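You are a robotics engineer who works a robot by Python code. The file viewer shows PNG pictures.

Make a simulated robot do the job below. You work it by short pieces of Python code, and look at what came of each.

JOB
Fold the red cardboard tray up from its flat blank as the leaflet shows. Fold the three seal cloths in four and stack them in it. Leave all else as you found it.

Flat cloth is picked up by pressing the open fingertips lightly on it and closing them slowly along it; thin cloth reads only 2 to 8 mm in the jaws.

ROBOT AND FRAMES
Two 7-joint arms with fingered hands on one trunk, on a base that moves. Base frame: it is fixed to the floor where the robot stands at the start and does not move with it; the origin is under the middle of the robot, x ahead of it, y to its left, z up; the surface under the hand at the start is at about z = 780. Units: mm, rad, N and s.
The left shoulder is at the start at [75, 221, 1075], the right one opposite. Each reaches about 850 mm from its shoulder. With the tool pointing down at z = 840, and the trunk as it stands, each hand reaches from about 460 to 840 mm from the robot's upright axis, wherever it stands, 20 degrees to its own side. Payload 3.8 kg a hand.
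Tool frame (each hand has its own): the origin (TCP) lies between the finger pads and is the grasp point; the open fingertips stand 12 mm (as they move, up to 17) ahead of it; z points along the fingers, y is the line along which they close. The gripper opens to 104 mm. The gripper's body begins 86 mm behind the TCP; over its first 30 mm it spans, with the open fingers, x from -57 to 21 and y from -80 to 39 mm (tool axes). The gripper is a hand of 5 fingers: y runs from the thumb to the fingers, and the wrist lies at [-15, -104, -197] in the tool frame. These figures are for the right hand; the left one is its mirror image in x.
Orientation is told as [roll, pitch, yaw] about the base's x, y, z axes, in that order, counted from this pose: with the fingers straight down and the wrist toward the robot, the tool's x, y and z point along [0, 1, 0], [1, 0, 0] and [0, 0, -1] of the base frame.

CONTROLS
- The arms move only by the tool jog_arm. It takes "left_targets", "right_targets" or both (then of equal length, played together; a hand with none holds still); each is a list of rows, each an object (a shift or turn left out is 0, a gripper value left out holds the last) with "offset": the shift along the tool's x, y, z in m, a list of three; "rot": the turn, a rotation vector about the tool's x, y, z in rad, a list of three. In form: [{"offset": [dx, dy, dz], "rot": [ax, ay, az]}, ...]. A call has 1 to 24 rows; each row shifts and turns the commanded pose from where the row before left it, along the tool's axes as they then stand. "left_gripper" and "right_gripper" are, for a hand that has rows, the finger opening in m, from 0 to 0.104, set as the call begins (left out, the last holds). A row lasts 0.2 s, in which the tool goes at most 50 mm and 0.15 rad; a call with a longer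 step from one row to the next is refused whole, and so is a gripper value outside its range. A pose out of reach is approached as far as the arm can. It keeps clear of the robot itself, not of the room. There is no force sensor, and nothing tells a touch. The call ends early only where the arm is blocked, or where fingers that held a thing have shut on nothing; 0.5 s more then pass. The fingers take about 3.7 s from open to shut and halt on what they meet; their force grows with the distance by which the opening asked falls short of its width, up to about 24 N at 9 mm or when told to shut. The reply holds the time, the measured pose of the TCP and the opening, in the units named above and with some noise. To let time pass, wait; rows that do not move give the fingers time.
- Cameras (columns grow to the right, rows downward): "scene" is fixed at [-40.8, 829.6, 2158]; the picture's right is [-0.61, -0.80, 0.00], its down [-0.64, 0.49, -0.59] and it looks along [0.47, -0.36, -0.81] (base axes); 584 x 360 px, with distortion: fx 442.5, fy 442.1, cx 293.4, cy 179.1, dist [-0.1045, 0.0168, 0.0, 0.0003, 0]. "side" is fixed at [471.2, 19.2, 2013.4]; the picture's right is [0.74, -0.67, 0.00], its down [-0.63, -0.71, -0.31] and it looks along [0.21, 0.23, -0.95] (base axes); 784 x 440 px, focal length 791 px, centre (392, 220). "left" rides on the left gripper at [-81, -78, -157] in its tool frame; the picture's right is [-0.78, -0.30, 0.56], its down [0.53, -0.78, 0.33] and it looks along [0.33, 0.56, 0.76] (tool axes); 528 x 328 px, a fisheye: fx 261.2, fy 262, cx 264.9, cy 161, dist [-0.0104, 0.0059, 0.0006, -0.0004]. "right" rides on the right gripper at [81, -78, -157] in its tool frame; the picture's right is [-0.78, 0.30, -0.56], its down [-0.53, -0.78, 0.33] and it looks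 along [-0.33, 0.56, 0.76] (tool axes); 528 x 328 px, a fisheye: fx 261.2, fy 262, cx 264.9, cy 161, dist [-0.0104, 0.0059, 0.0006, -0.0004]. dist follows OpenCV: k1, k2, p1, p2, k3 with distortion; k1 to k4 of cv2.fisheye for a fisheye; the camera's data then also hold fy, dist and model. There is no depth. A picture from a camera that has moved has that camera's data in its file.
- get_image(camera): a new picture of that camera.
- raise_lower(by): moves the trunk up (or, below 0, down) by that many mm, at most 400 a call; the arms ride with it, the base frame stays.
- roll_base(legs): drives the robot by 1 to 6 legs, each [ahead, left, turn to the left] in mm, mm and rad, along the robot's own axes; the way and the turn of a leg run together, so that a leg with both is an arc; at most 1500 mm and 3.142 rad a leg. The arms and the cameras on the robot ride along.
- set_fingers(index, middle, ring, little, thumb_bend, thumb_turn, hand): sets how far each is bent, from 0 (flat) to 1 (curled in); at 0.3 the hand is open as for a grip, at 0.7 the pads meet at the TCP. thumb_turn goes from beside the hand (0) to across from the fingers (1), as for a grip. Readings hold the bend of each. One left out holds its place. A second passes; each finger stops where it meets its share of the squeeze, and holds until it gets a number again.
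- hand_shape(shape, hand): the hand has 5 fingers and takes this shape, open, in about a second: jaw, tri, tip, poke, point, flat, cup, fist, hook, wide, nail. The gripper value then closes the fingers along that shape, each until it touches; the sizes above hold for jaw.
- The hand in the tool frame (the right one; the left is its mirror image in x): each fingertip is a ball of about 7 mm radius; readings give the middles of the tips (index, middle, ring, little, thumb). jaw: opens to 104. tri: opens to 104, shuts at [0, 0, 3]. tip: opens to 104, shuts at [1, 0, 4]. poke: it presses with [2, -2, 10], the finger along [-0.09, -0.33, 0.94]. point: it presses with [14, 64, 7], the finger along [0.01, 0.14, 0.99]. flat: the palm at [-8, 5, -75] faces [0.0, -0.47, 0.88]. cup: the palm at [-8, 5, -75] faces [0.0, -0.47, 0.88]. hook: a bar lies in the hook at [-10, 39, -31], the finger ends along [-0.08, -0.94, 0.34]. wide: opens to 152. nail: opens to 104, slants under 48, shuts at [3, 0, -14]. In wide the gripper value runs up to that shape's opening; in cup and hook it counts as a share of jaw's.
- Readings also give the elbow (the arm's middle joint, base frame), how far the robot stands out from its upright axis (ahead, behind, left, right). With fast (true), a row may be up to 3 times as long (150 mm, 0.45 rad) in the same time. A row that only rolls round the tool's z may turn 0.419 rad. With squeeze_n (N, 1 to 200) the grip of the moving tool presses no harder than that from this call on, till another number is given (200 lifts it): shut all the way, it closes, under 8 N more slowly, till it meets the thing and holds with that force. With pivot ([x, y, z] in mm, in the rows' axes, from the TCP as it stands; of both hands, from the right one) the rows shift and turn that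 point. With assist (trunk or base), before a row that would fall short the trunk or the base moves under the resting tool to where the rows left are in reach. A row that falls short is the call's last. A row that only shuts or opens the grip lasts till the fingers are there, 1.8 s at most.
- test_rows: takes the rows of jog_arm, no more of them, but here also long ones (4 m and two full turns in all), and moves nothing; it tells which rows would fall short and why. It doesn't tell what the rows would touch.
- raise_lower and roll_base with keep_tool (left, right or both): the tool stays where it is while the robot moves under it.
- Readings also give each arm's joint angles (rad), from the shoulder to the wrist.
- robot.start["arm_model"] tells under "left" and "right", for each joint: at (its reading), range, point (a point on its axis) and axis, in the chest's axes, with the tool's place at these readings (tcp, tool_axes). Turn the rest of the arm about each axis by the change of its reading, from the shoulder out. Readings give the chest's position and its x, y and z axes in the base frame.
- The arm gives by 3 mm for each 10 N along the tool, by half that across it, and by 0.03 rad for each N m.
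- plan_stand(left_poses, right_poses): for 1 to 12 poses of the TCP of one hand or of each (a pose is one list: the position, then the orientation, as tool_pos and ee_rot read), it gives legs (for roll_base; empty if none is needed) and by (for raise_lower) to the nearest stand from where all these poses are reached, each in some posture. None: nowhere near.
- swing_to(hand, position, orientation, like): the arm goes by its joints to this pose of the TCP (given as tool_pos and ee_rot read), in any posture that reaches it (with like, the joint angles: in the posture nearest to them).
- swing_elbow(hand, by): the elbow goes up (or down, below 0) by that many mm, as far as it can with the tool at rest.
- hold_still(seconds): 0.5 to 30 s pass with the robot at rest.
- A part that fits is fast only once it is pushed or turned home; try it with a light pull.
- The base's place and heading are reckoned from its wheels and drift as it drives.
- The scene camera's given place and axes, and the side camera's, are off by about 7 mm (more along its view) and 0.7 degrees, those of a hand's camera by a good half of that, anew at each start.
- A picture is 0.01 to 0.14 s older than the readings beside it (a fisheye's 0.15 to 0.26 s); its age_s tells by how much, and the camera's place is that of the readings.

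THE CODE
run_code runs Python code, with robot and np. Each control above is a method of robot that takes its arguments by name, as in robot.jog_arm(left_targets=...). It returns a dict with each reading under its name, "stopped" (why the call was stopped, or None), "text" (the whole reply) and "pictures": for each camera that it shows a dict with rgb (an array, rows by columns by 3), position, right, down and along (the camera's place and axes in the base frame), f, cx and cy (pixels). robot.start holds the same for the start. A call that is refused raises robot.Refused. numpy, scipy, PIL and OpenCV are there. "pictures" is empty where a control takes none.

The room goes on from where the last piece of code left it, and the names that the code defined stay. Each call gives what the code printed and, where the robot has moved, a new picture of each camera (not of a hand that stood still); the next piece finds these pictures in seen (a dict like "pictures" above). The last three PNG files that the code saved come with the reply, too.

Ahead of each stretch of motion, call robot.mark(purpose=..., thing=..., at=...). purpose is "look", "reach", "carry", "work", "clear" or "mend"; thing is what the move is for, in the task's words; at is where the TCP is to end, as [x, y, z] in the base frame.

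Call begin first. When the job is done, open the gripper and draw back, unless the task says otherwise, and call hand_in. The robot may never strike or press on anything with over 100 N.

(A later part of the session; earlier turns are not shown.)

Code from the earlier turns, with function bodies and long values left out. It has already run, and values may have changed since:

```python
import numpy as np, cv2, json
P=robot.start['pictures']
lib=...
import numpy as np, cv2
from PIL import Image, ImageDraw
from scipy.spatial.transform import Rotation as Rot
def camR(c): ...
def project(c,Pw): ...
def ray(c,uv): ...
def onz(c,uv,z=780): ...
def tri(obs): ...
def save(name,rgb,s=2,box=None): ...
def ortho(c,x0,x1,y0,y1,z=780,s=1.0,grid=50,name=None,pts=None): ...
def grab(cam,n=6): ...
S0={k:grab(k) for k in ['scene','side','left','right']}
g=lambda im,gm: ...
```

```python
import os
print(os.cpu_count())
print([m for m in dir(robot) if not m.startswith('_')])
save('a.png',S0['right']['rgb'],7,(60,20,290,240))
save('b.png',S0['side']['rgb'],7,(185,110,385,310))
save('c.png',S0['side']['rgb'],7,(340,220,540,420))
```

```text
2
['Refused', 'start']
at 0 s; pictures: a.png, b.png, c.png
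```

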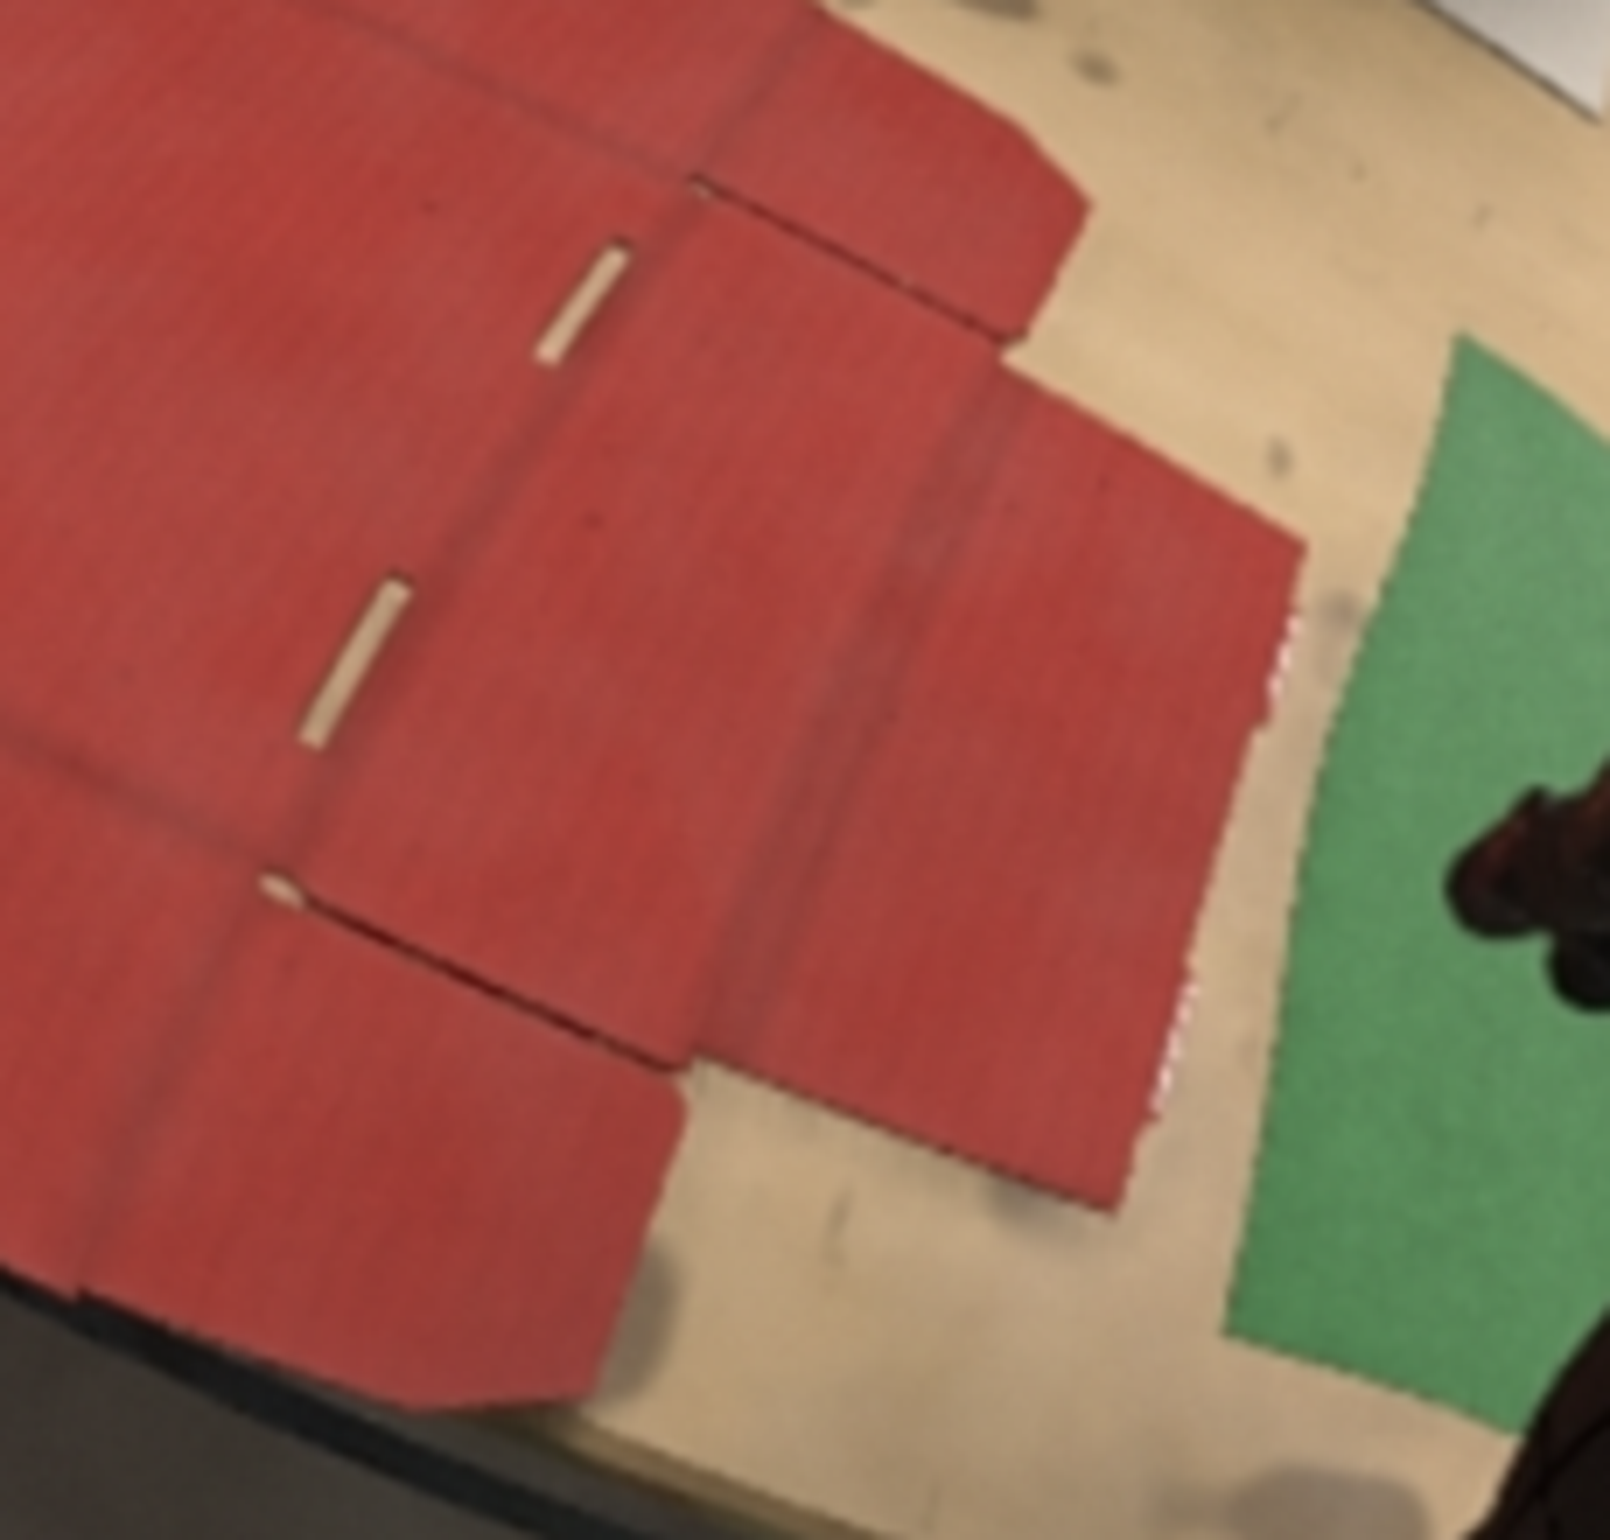

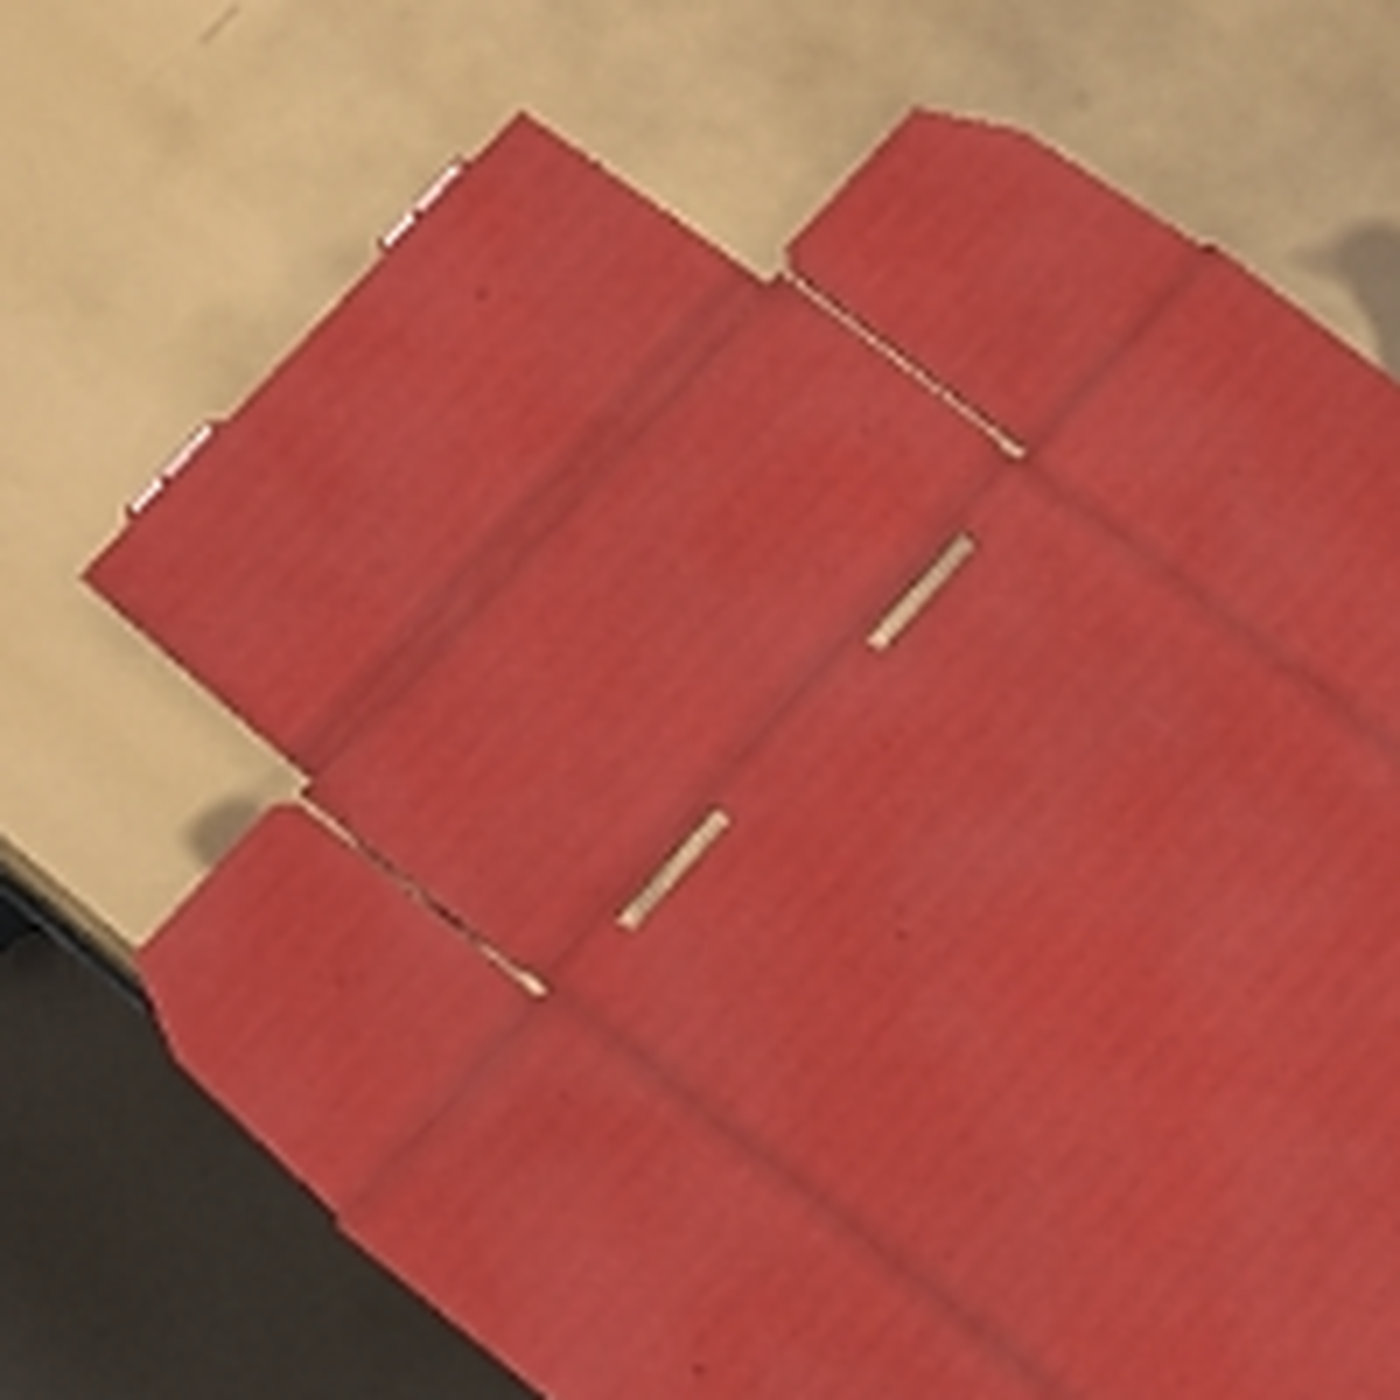

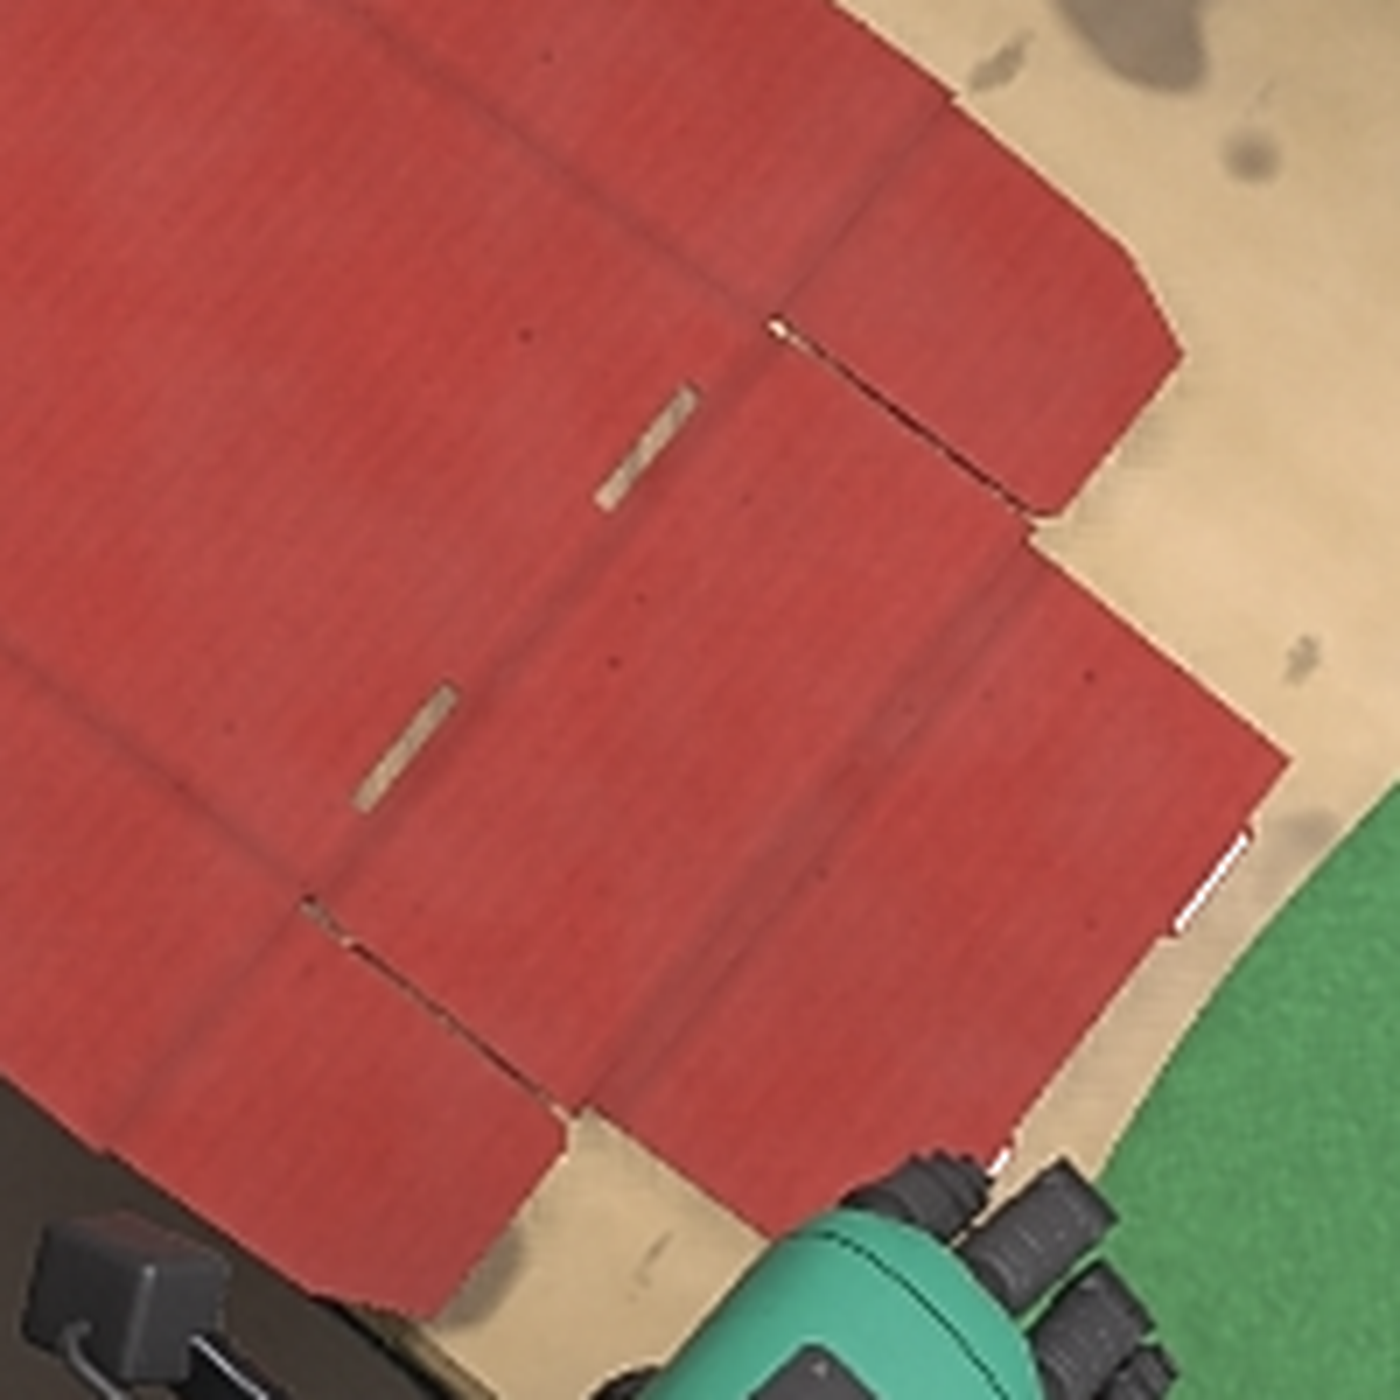

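```python
ortho(S0['scene'],-600,3600,-2000,2600,z=0,s=0.3,grid=500,name='a.png')
ortho(S0['left'],-600,4600,-1000,4200,z=0,s=0.25,grid=500,name='b.png')
ortho(S0['right'],-600,4600,-4000,1200,z=0,s=0.25,grid=500,name='c.png')
print(onz(S0['left'],[[105,77],[129,51],[156,19],[95,185]],0))
print(onz(S0['scene'],[[146,18]],0))
print(onz(S0['scene'],np.array([[208,632],[557,1046],[1369,291],[1014,90]])/3,780))
```

```text
[[5681.66316168 3810.12339865    0.        ]
 [5317.59103093 2754.76148308    0.        ]
 [5368.26360796 1897.13541406    0.        ]
 [2469.99802516 3357.4785238     0.        ]]
[3343.24648821 -164.26848811    0.        ]
[[1157.6090419   978.16379039  780.        ]
 [ 449.95435674  870.89078775  780.        ]
 [ 681.93782672 -656.41970588  780.        ]
 [1390.10465846 -554.07317814  780.        ]]
at 0 s; pictures: a.png, b.png, c.png
```

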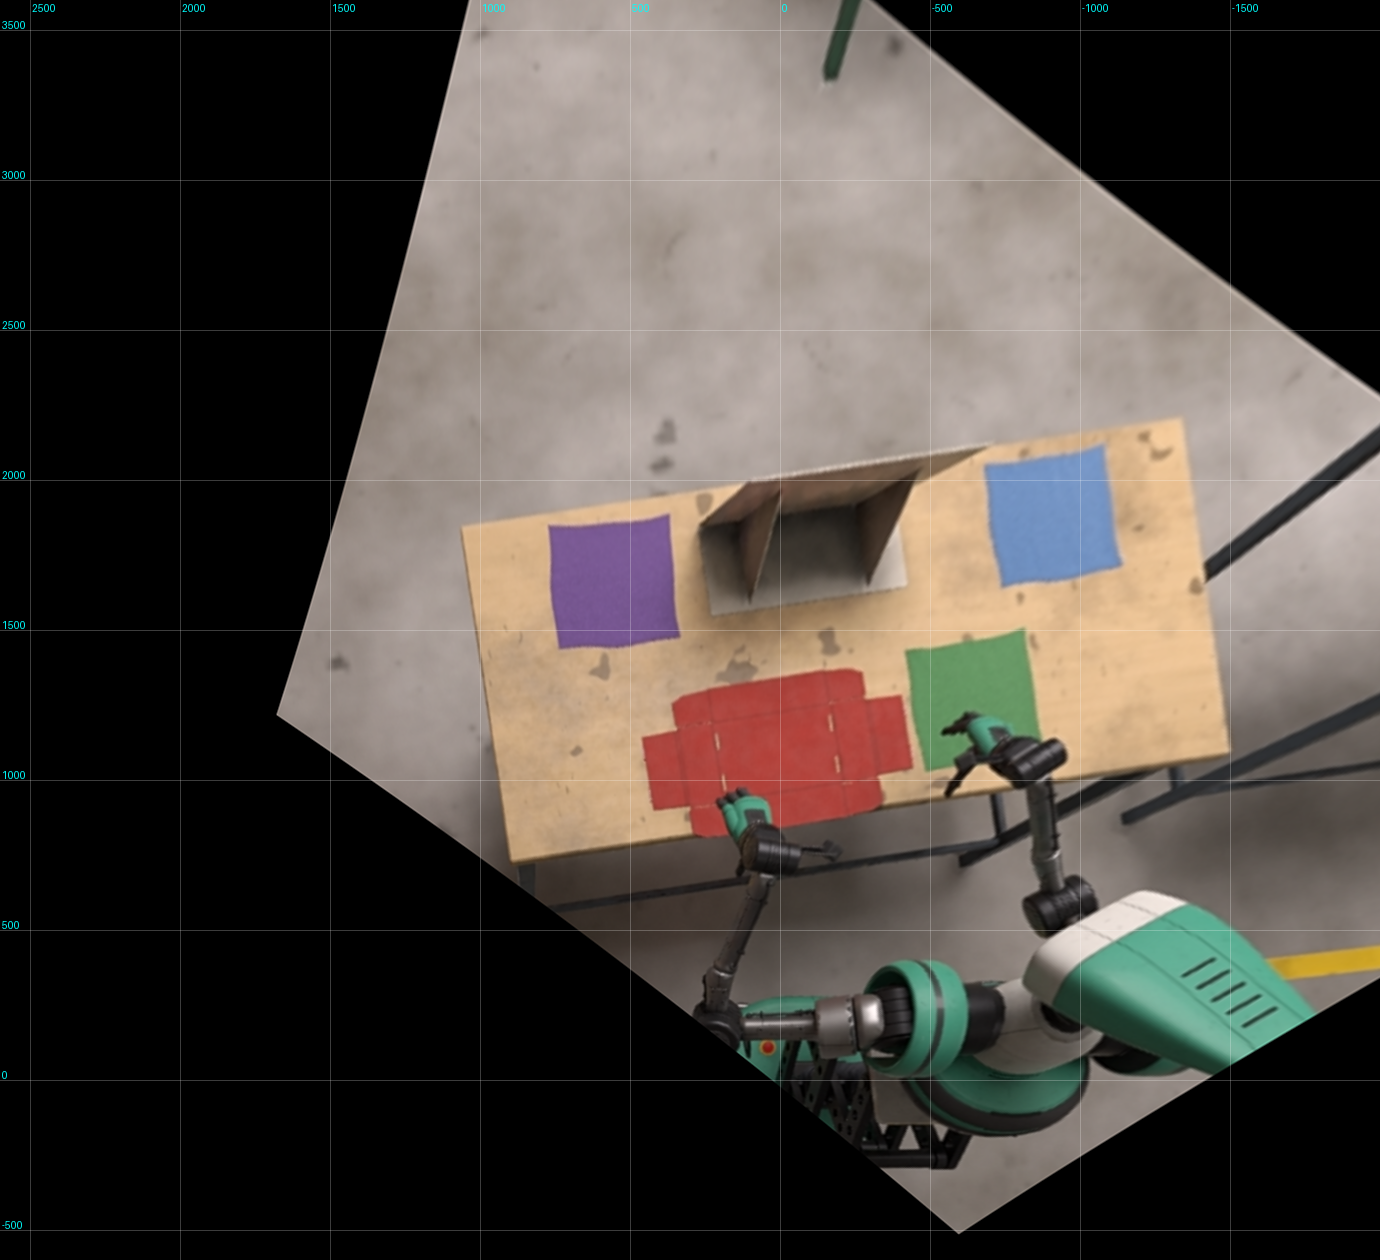

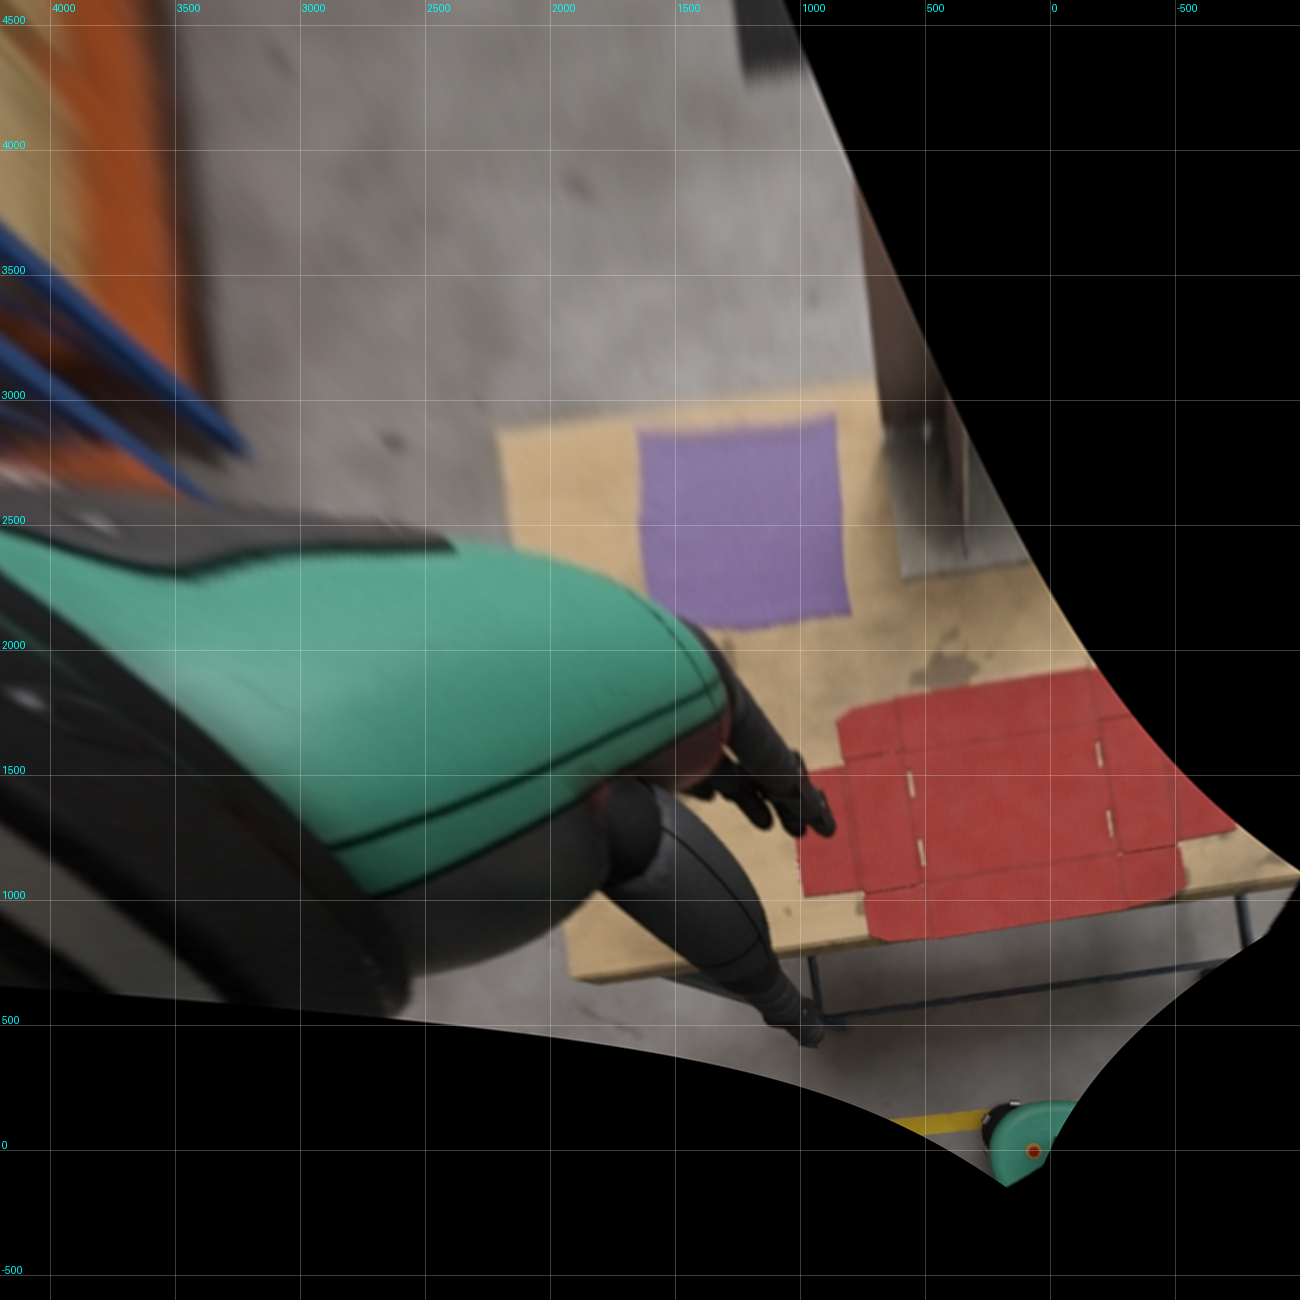

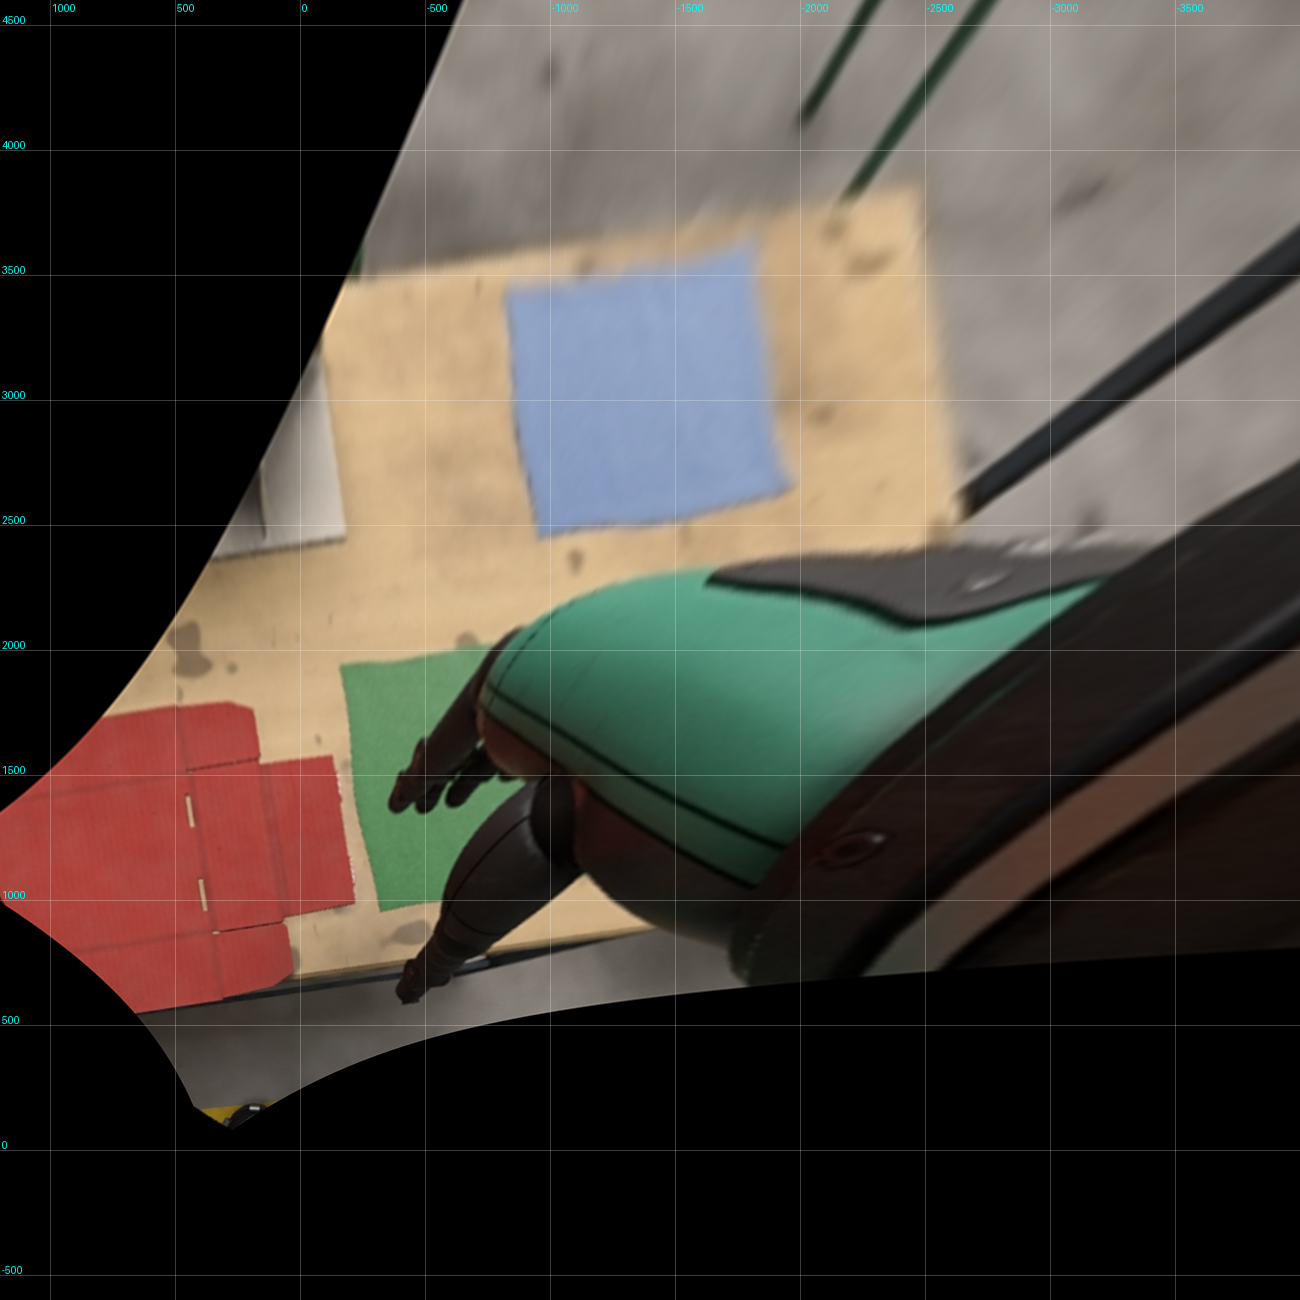

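```python
from scipy.optimize import least_squares
def patch(c,ctr,half,z=780,s=2.0):
    return ortho(c,ctr[0]-half,ctr[0]+half,ctr[1]-half,ctr[1]+half,z=z,s=s).astype(np.float32)
def norm3(p,sig):
    p=cv2.GaussianBlur(p,(0,0),sig); return np.log(p+8)
def match(cA,cB,ctr,guess,half=22,srch=14,z=780,s=2.0,sig=2.5):
    A=norm3(patch(cA,ctr,half,z,s),sig); B=norm3(patch(cB,np.add(ctr,guess),half+srch,z,s),sig*0.6)
    R=cv2.matchTemplate(B,A,cv2.TM_CCOEFF_NORMED); i,j=np.unravel_index(R.argmax(),R.shape)
    def sub(a,b,c): return 0.5*(a-c)/(a-2*b+c)
    if not(0<i<R.shape[0]-1 and 0<j<R.shape[1]-1): return None,0
    di=i+sub(R[i-1,j],R[i,j],R[i+1,j]); dj=j+sub(R[i,j-1],R[i,j],R[i,j+1])
    return np.add(ctr,guess)+np.array([srch-di/s,srch-dj/s]),R.max()
feats={'slotLF':(678,438),'slotLN':(591,424),'slotRF':(718,199),'slotRN':(630,184),'st1':(657,735),'st2':(830,682),'st3':(818,400),'st4':(888,202),'st5':(980,-202),
'purNR':(896,515),'grFL':(871,41),'grFR':(919,-211),'bluNL':(1002,-163),'standNL':(940,451),'standNR':(1003,38),'st6':(1178,463),'st7':(893,-228),'tabNL':(428,873),'st8':(514,596),'st9':(869,156)}
M={}
for cam,gs in [('scene',(30,-4)),('left',(10,0)),('right',(10,0))]:
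    for k,f in feats.items():
        uv=project(S0[cam],[f[0]+gs[0],f[1]+gs[1],780]); h,w=S0[cam]['rgb'].shape[:2]
        if not(8<uv[0]<w-8 and 8<uv[1]<h-8): continue
        p,sc=match(S0['side'],S0[cam],f,gs,half=24,srch=26)
        if p is not None: print(cam,k,np.round(p-f,1),round(float(sc),2)); M[cam,k]=(p,sc)
ortho(S0['left'],400,1250,-300,1000,s=1.2,name='a.png');ortho(S0['right'],400,1350,-600,600,s=1.2,name='b.png');
```

```text
scene slotLF [29.7 -4.2] 0.86
scene slotLN [30.2 -4. ] 0.83
scene slotRF [28.5 -5.9] 0.86
scene slotRN [29.3 -5.7] 0.86
scene st1 [29.2 -1.4] 0.98
scene st2 [31.5 -0.5] 0.97
scene st3 [30.9 -3.2] 0.94
scene st4 [31.1 -5.2] 0.97
scene st5 [31.3 -9.2] 0.94
scene purNR [32.7 -2.3] 0.96
scene grFL [29.9 -7.7] 0.98
scene grFR [29.7 -8.5] 0.97
scene bluNL [33.1 -9.2] 0.97
scene standNL [34.2 -5.8] 0.92
scene standNR [34.4 -9.6] 0.92
scene st6 [53.4 -7.1] 0.15
scene st7 [28.6 -8.6] 0.96
scene tabNL [21.9 -0.7] 0.85
scene st8 [28.1 -3.6] 0.93
scene st9 [30.7 -5.5] 0.96
left slotLF [13.3 -7.3] 0.9
left slotLN [13.2 -6.9] 0.94
left slotRF [11.8 -6.1] 0.93
left slotRN [12.  -5.6] 0.95
left st2 [-12.3  -9.8] 0.51
left st3 [12.1 -8.1] 0.93
left purNR [10.4 -9. ] 0.94
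left standNL [13.6 -9. ] 0.85
left tabNL [17.5 -7.8] 0.82
left st8 [15.  -9.2] 0.89
right slotRF [ 18.5 -10.9] 0.96
right slotRN [18.8 -9.9] 0.97
right st4 [ 15.4 -13.6] 0.96
right st5 [ 17.6 -14. ] 0.96
right grFL [ 18.2 -10.9] 0.99
right bluNL [ 17.5 -13.3] 0.92
right standNR [ 21.7 -13.6] 0.92
right st7 [25.5 16. ] 0.43
right st9 [ 16.7 -12.2] 0.96
at 0 s; pictures: a.png, b.png
```

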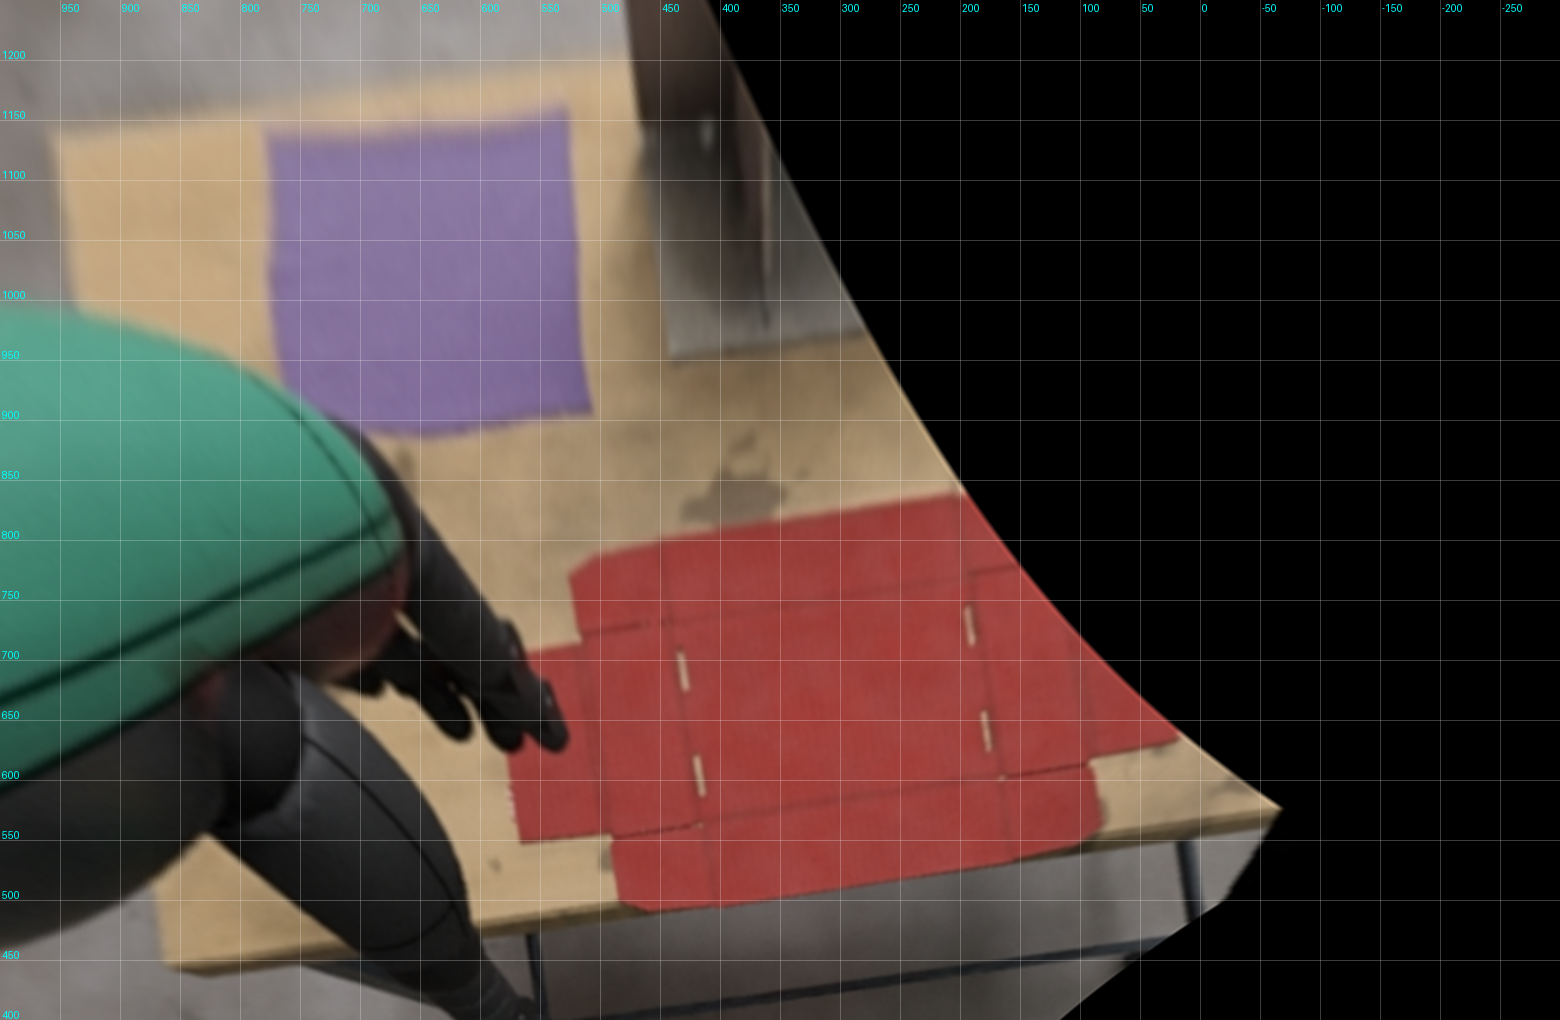

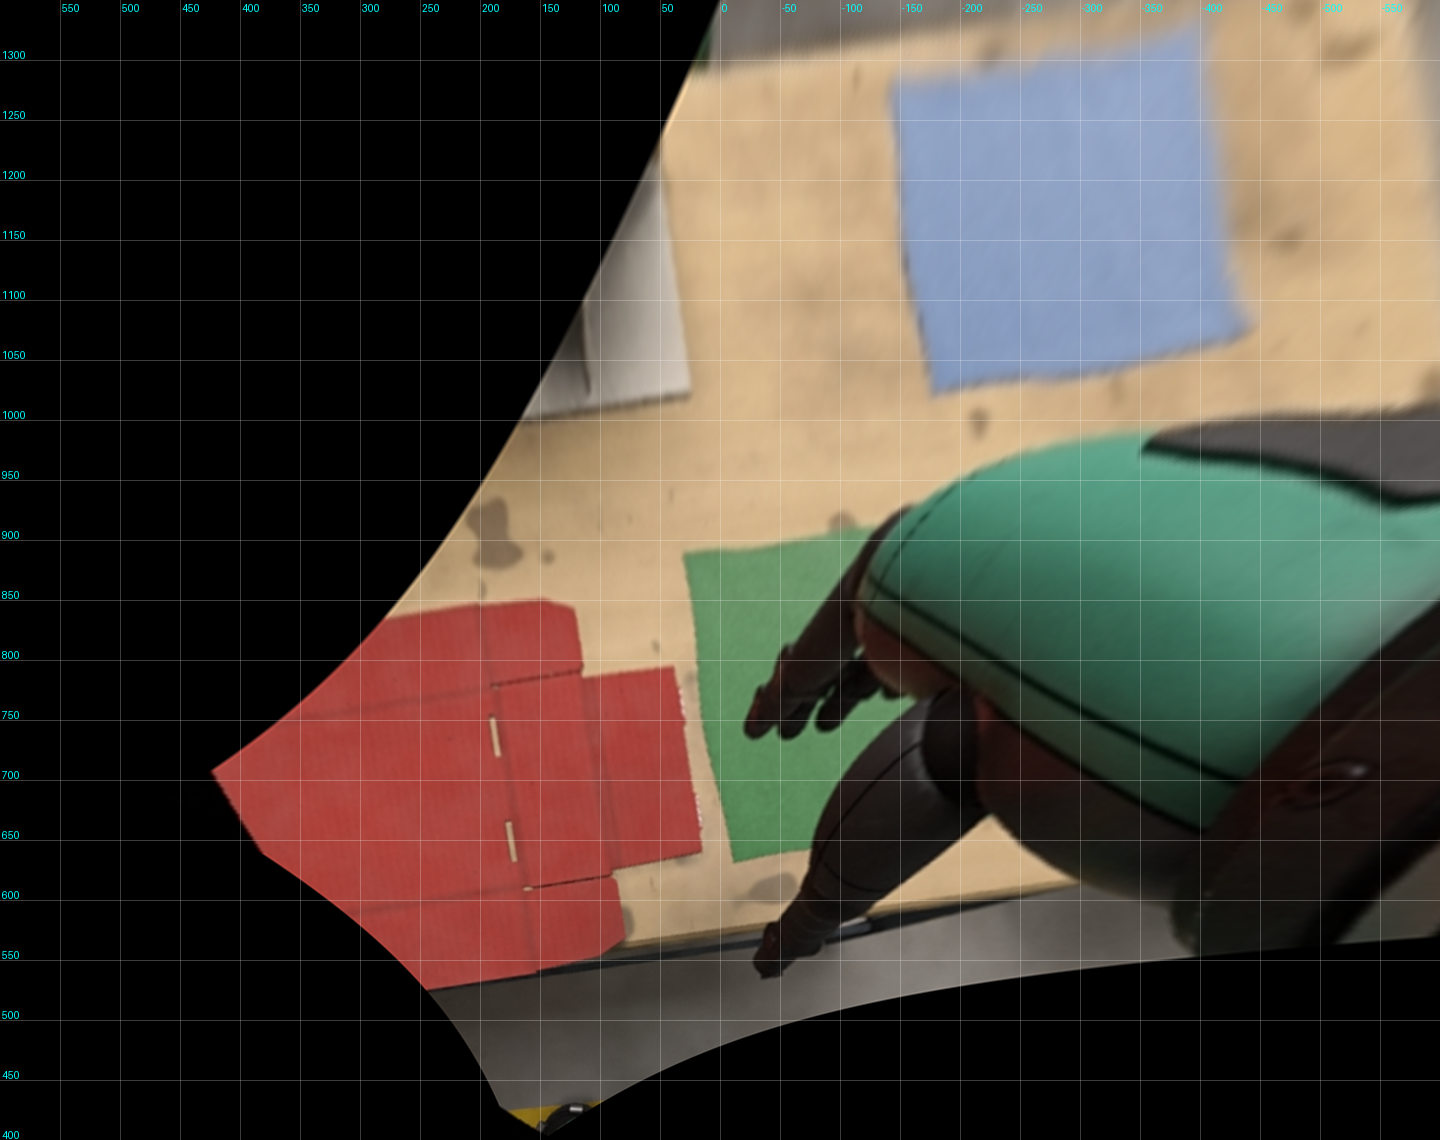

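```python
lib2=r'''
from scipy.optimize import least_squares
R0=np.array([[0,1,0],[1,0,0],[0,0,-1.]]).T
def Rrpy(rpy): return Rot.from_euler('xyz',rpy).as_matrix()@R0
def rpyR(R): return Rot.from_matrix(R@R0.T).as_euler('xyz')
def adj(c,d):
    # d: shift (3) and turn (3) in the camera's own axes
    c=dict(c); Rc=camR(c).T
    c['position']=np.asarray(c['position'],float)+Rc@d[:3]
    Rn=Rc@Rot.from_rotvec(d[3:]).as_matrix(); c['right'],c['down'],c['along']=Rn[:,0],Rn[:,1],Rn[:,2]; return c
def tips(r,h):
    return np.asarray(r[h+'_tool_pos'])+np.asarray(r[h+'_fingertips'])@Rrpy(r[h+'_ee_rot']).T
def overlay(c,name,pts=(),lines=(),s=3,box=None,rad=None,gm=1.0):
    rgb=(255*(np.asarray(c['rgb'])/255.)**gm).astype(np.uint8)
    im=Image.fromarray(rgb); ox,oy=0,0
    if box: im=im.crop(box); ox,oy=box[0],box[1]
    im=im.resize((int(im.width*s),int(im.height*s)),Image.LANCZOS); d=ImageDraw.Draw(im)
    T=lambda uv:((uv[0]-ox+.5)*s-.5,(uv[1]-oy+.5)*s-.5)
    for p in pts:
        u,v=T(project(c,p)); r=2
        if rad: r=rad*c['f']/np.linalg.norm(np.asarray(p)-c['position'])*s
        if abs(u)<1e4: d.ellipse([u-r,v-r,u+r,v+r],outline=(0,255,255))
    for L in lines:
        L=np.asarray(L,float); Q=np.concatenate([np.linspace(L[i],L[i+1],8) for i in range(len(L)-1)])
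        uv=project(c,Q)
        if np.abs(uv).max()<1e4: d.line([T(q) for q in uv],fill=(255,255,0),width=1)
    if name: im.save(name)
    return im
'''
open('lib2.py','w').write(lib2); exec(lib2)
obs=[]
for k,f in feats.items():
    got=[(cam,project(S0[cam],[*M[cam,k][0],780])) for cam in ['scene','left','right'] if (cam,k) in M and M[cam,k][1]>0.8]
    if k=='tabNL' or not got: continue
    obs.append((k,[('side',project(S0['side'],[*f,780]))]+got))
cams=['side','scene','left','right']
def res(x):
    C={c:adj(S0[c],x[6*i:6*i+6]) for i,c in enumerate(cams)}; z=x[24]; r=[]
    for j,(k,o) in enumerate(obs):
        dz={'stand':3,'slot':1,'pur':1,'gr':1,'blu':1}; dd=[v for kk,v in dz.items() if k.startswith(kk)]
        X=[x[25+2*j],x[26+2*j],z+(dd[0] if dd else 0)]
        for cam,uv in o: r+=list((project(C[cam],X)-uv)/0.3)
    for i,c in enumerate(cams):
        sp,sr=(5,0.008) if i<2 else (3,0.005)
        r+=list(x[6*i:6*i+3]/sp)+list(x[6*i+3:6*i+6]/sr)
    r.append((z-780)/5); return np.array(r)
x0=np.r_[np.zeros(24),780,np.array([feats[k] for k,_ in obs]).ravel()]
sol=least_squares(res,x0,loss='soft_l1'); x=sol.x
print(sol.cost,x[24]); CAL={c:x[6*i:6*i+6].copy() for i,c in enumerate(cams)}
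for c in cams: print(c,np.round(CAL[c][:3],1),np.round(np.degrees(CAL[c][3:]),2))
FE={k:x[25+2*j:27+2*j] for j,(k,_) in enumerate(obs)}; print({k:np.round(v,1) for k,v in FE.items()})
st=robot.start
overlay(adj(S0['right'],CAL['right']),'a.png',tips(st,'right'),rad=7,s=6,box=(200,100,400,310),gm=0.6)
overlay(adj(S0['left'],CAL['left']),'b.png',tips(st,'left'),rad=7,s=6,box=(130,100,330,310),gm=0.6)
overlay(adj(S0['side'],CAL['side']),'c.png',tips(st,'left'),rad=7,s=7,box=(40,170,220,330),gm=0.6);
```

```text
11.498522107007298 776.6691216813322
side [ 3.8  1.5 -1.2] [0.4  0.65 0.16]
scene [-0.5  3.7  1.2] [-0.13  0.26  0.06]
left [-1.4 -1.7  0.2] [ 0.01 -0.21 -0.01]
right [-0.5  0.8 -1.8] [ 0.22 -0.39 -0.01]
{'slotLF': array([698.1, 432.8]), 'slotLN': array([610.4, 419. ]), 'slotRF': array([736.9, 192.6]), 'slotRN': array([648.2, 178. ]), 'st1': array([678.7, 731.3]), 'st2': array([852.9, 678.3]), 'st3': array([839.3, 394.4]), 'st4': array([908.5, 194.8]), 'st5': array([ 999.5, -212.9]), 'purNR': array([918.2, 509.8]), 'grFL': array([890.3,  33.1]), 'grFR': array([ 937.2, -221.1]), 'bluNL': array([1021.6, -173.4]), 'standNL': array([961.6, 444.4]), 'standNR': array([1023.,   29.]), 'st7': array([ 911.1, -238.3]), 'st8': array([534.3, 591.6]), 'st9': array([889.2, 148.7])}
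at 0 s; pictures: a.png, b.png, c.png
```

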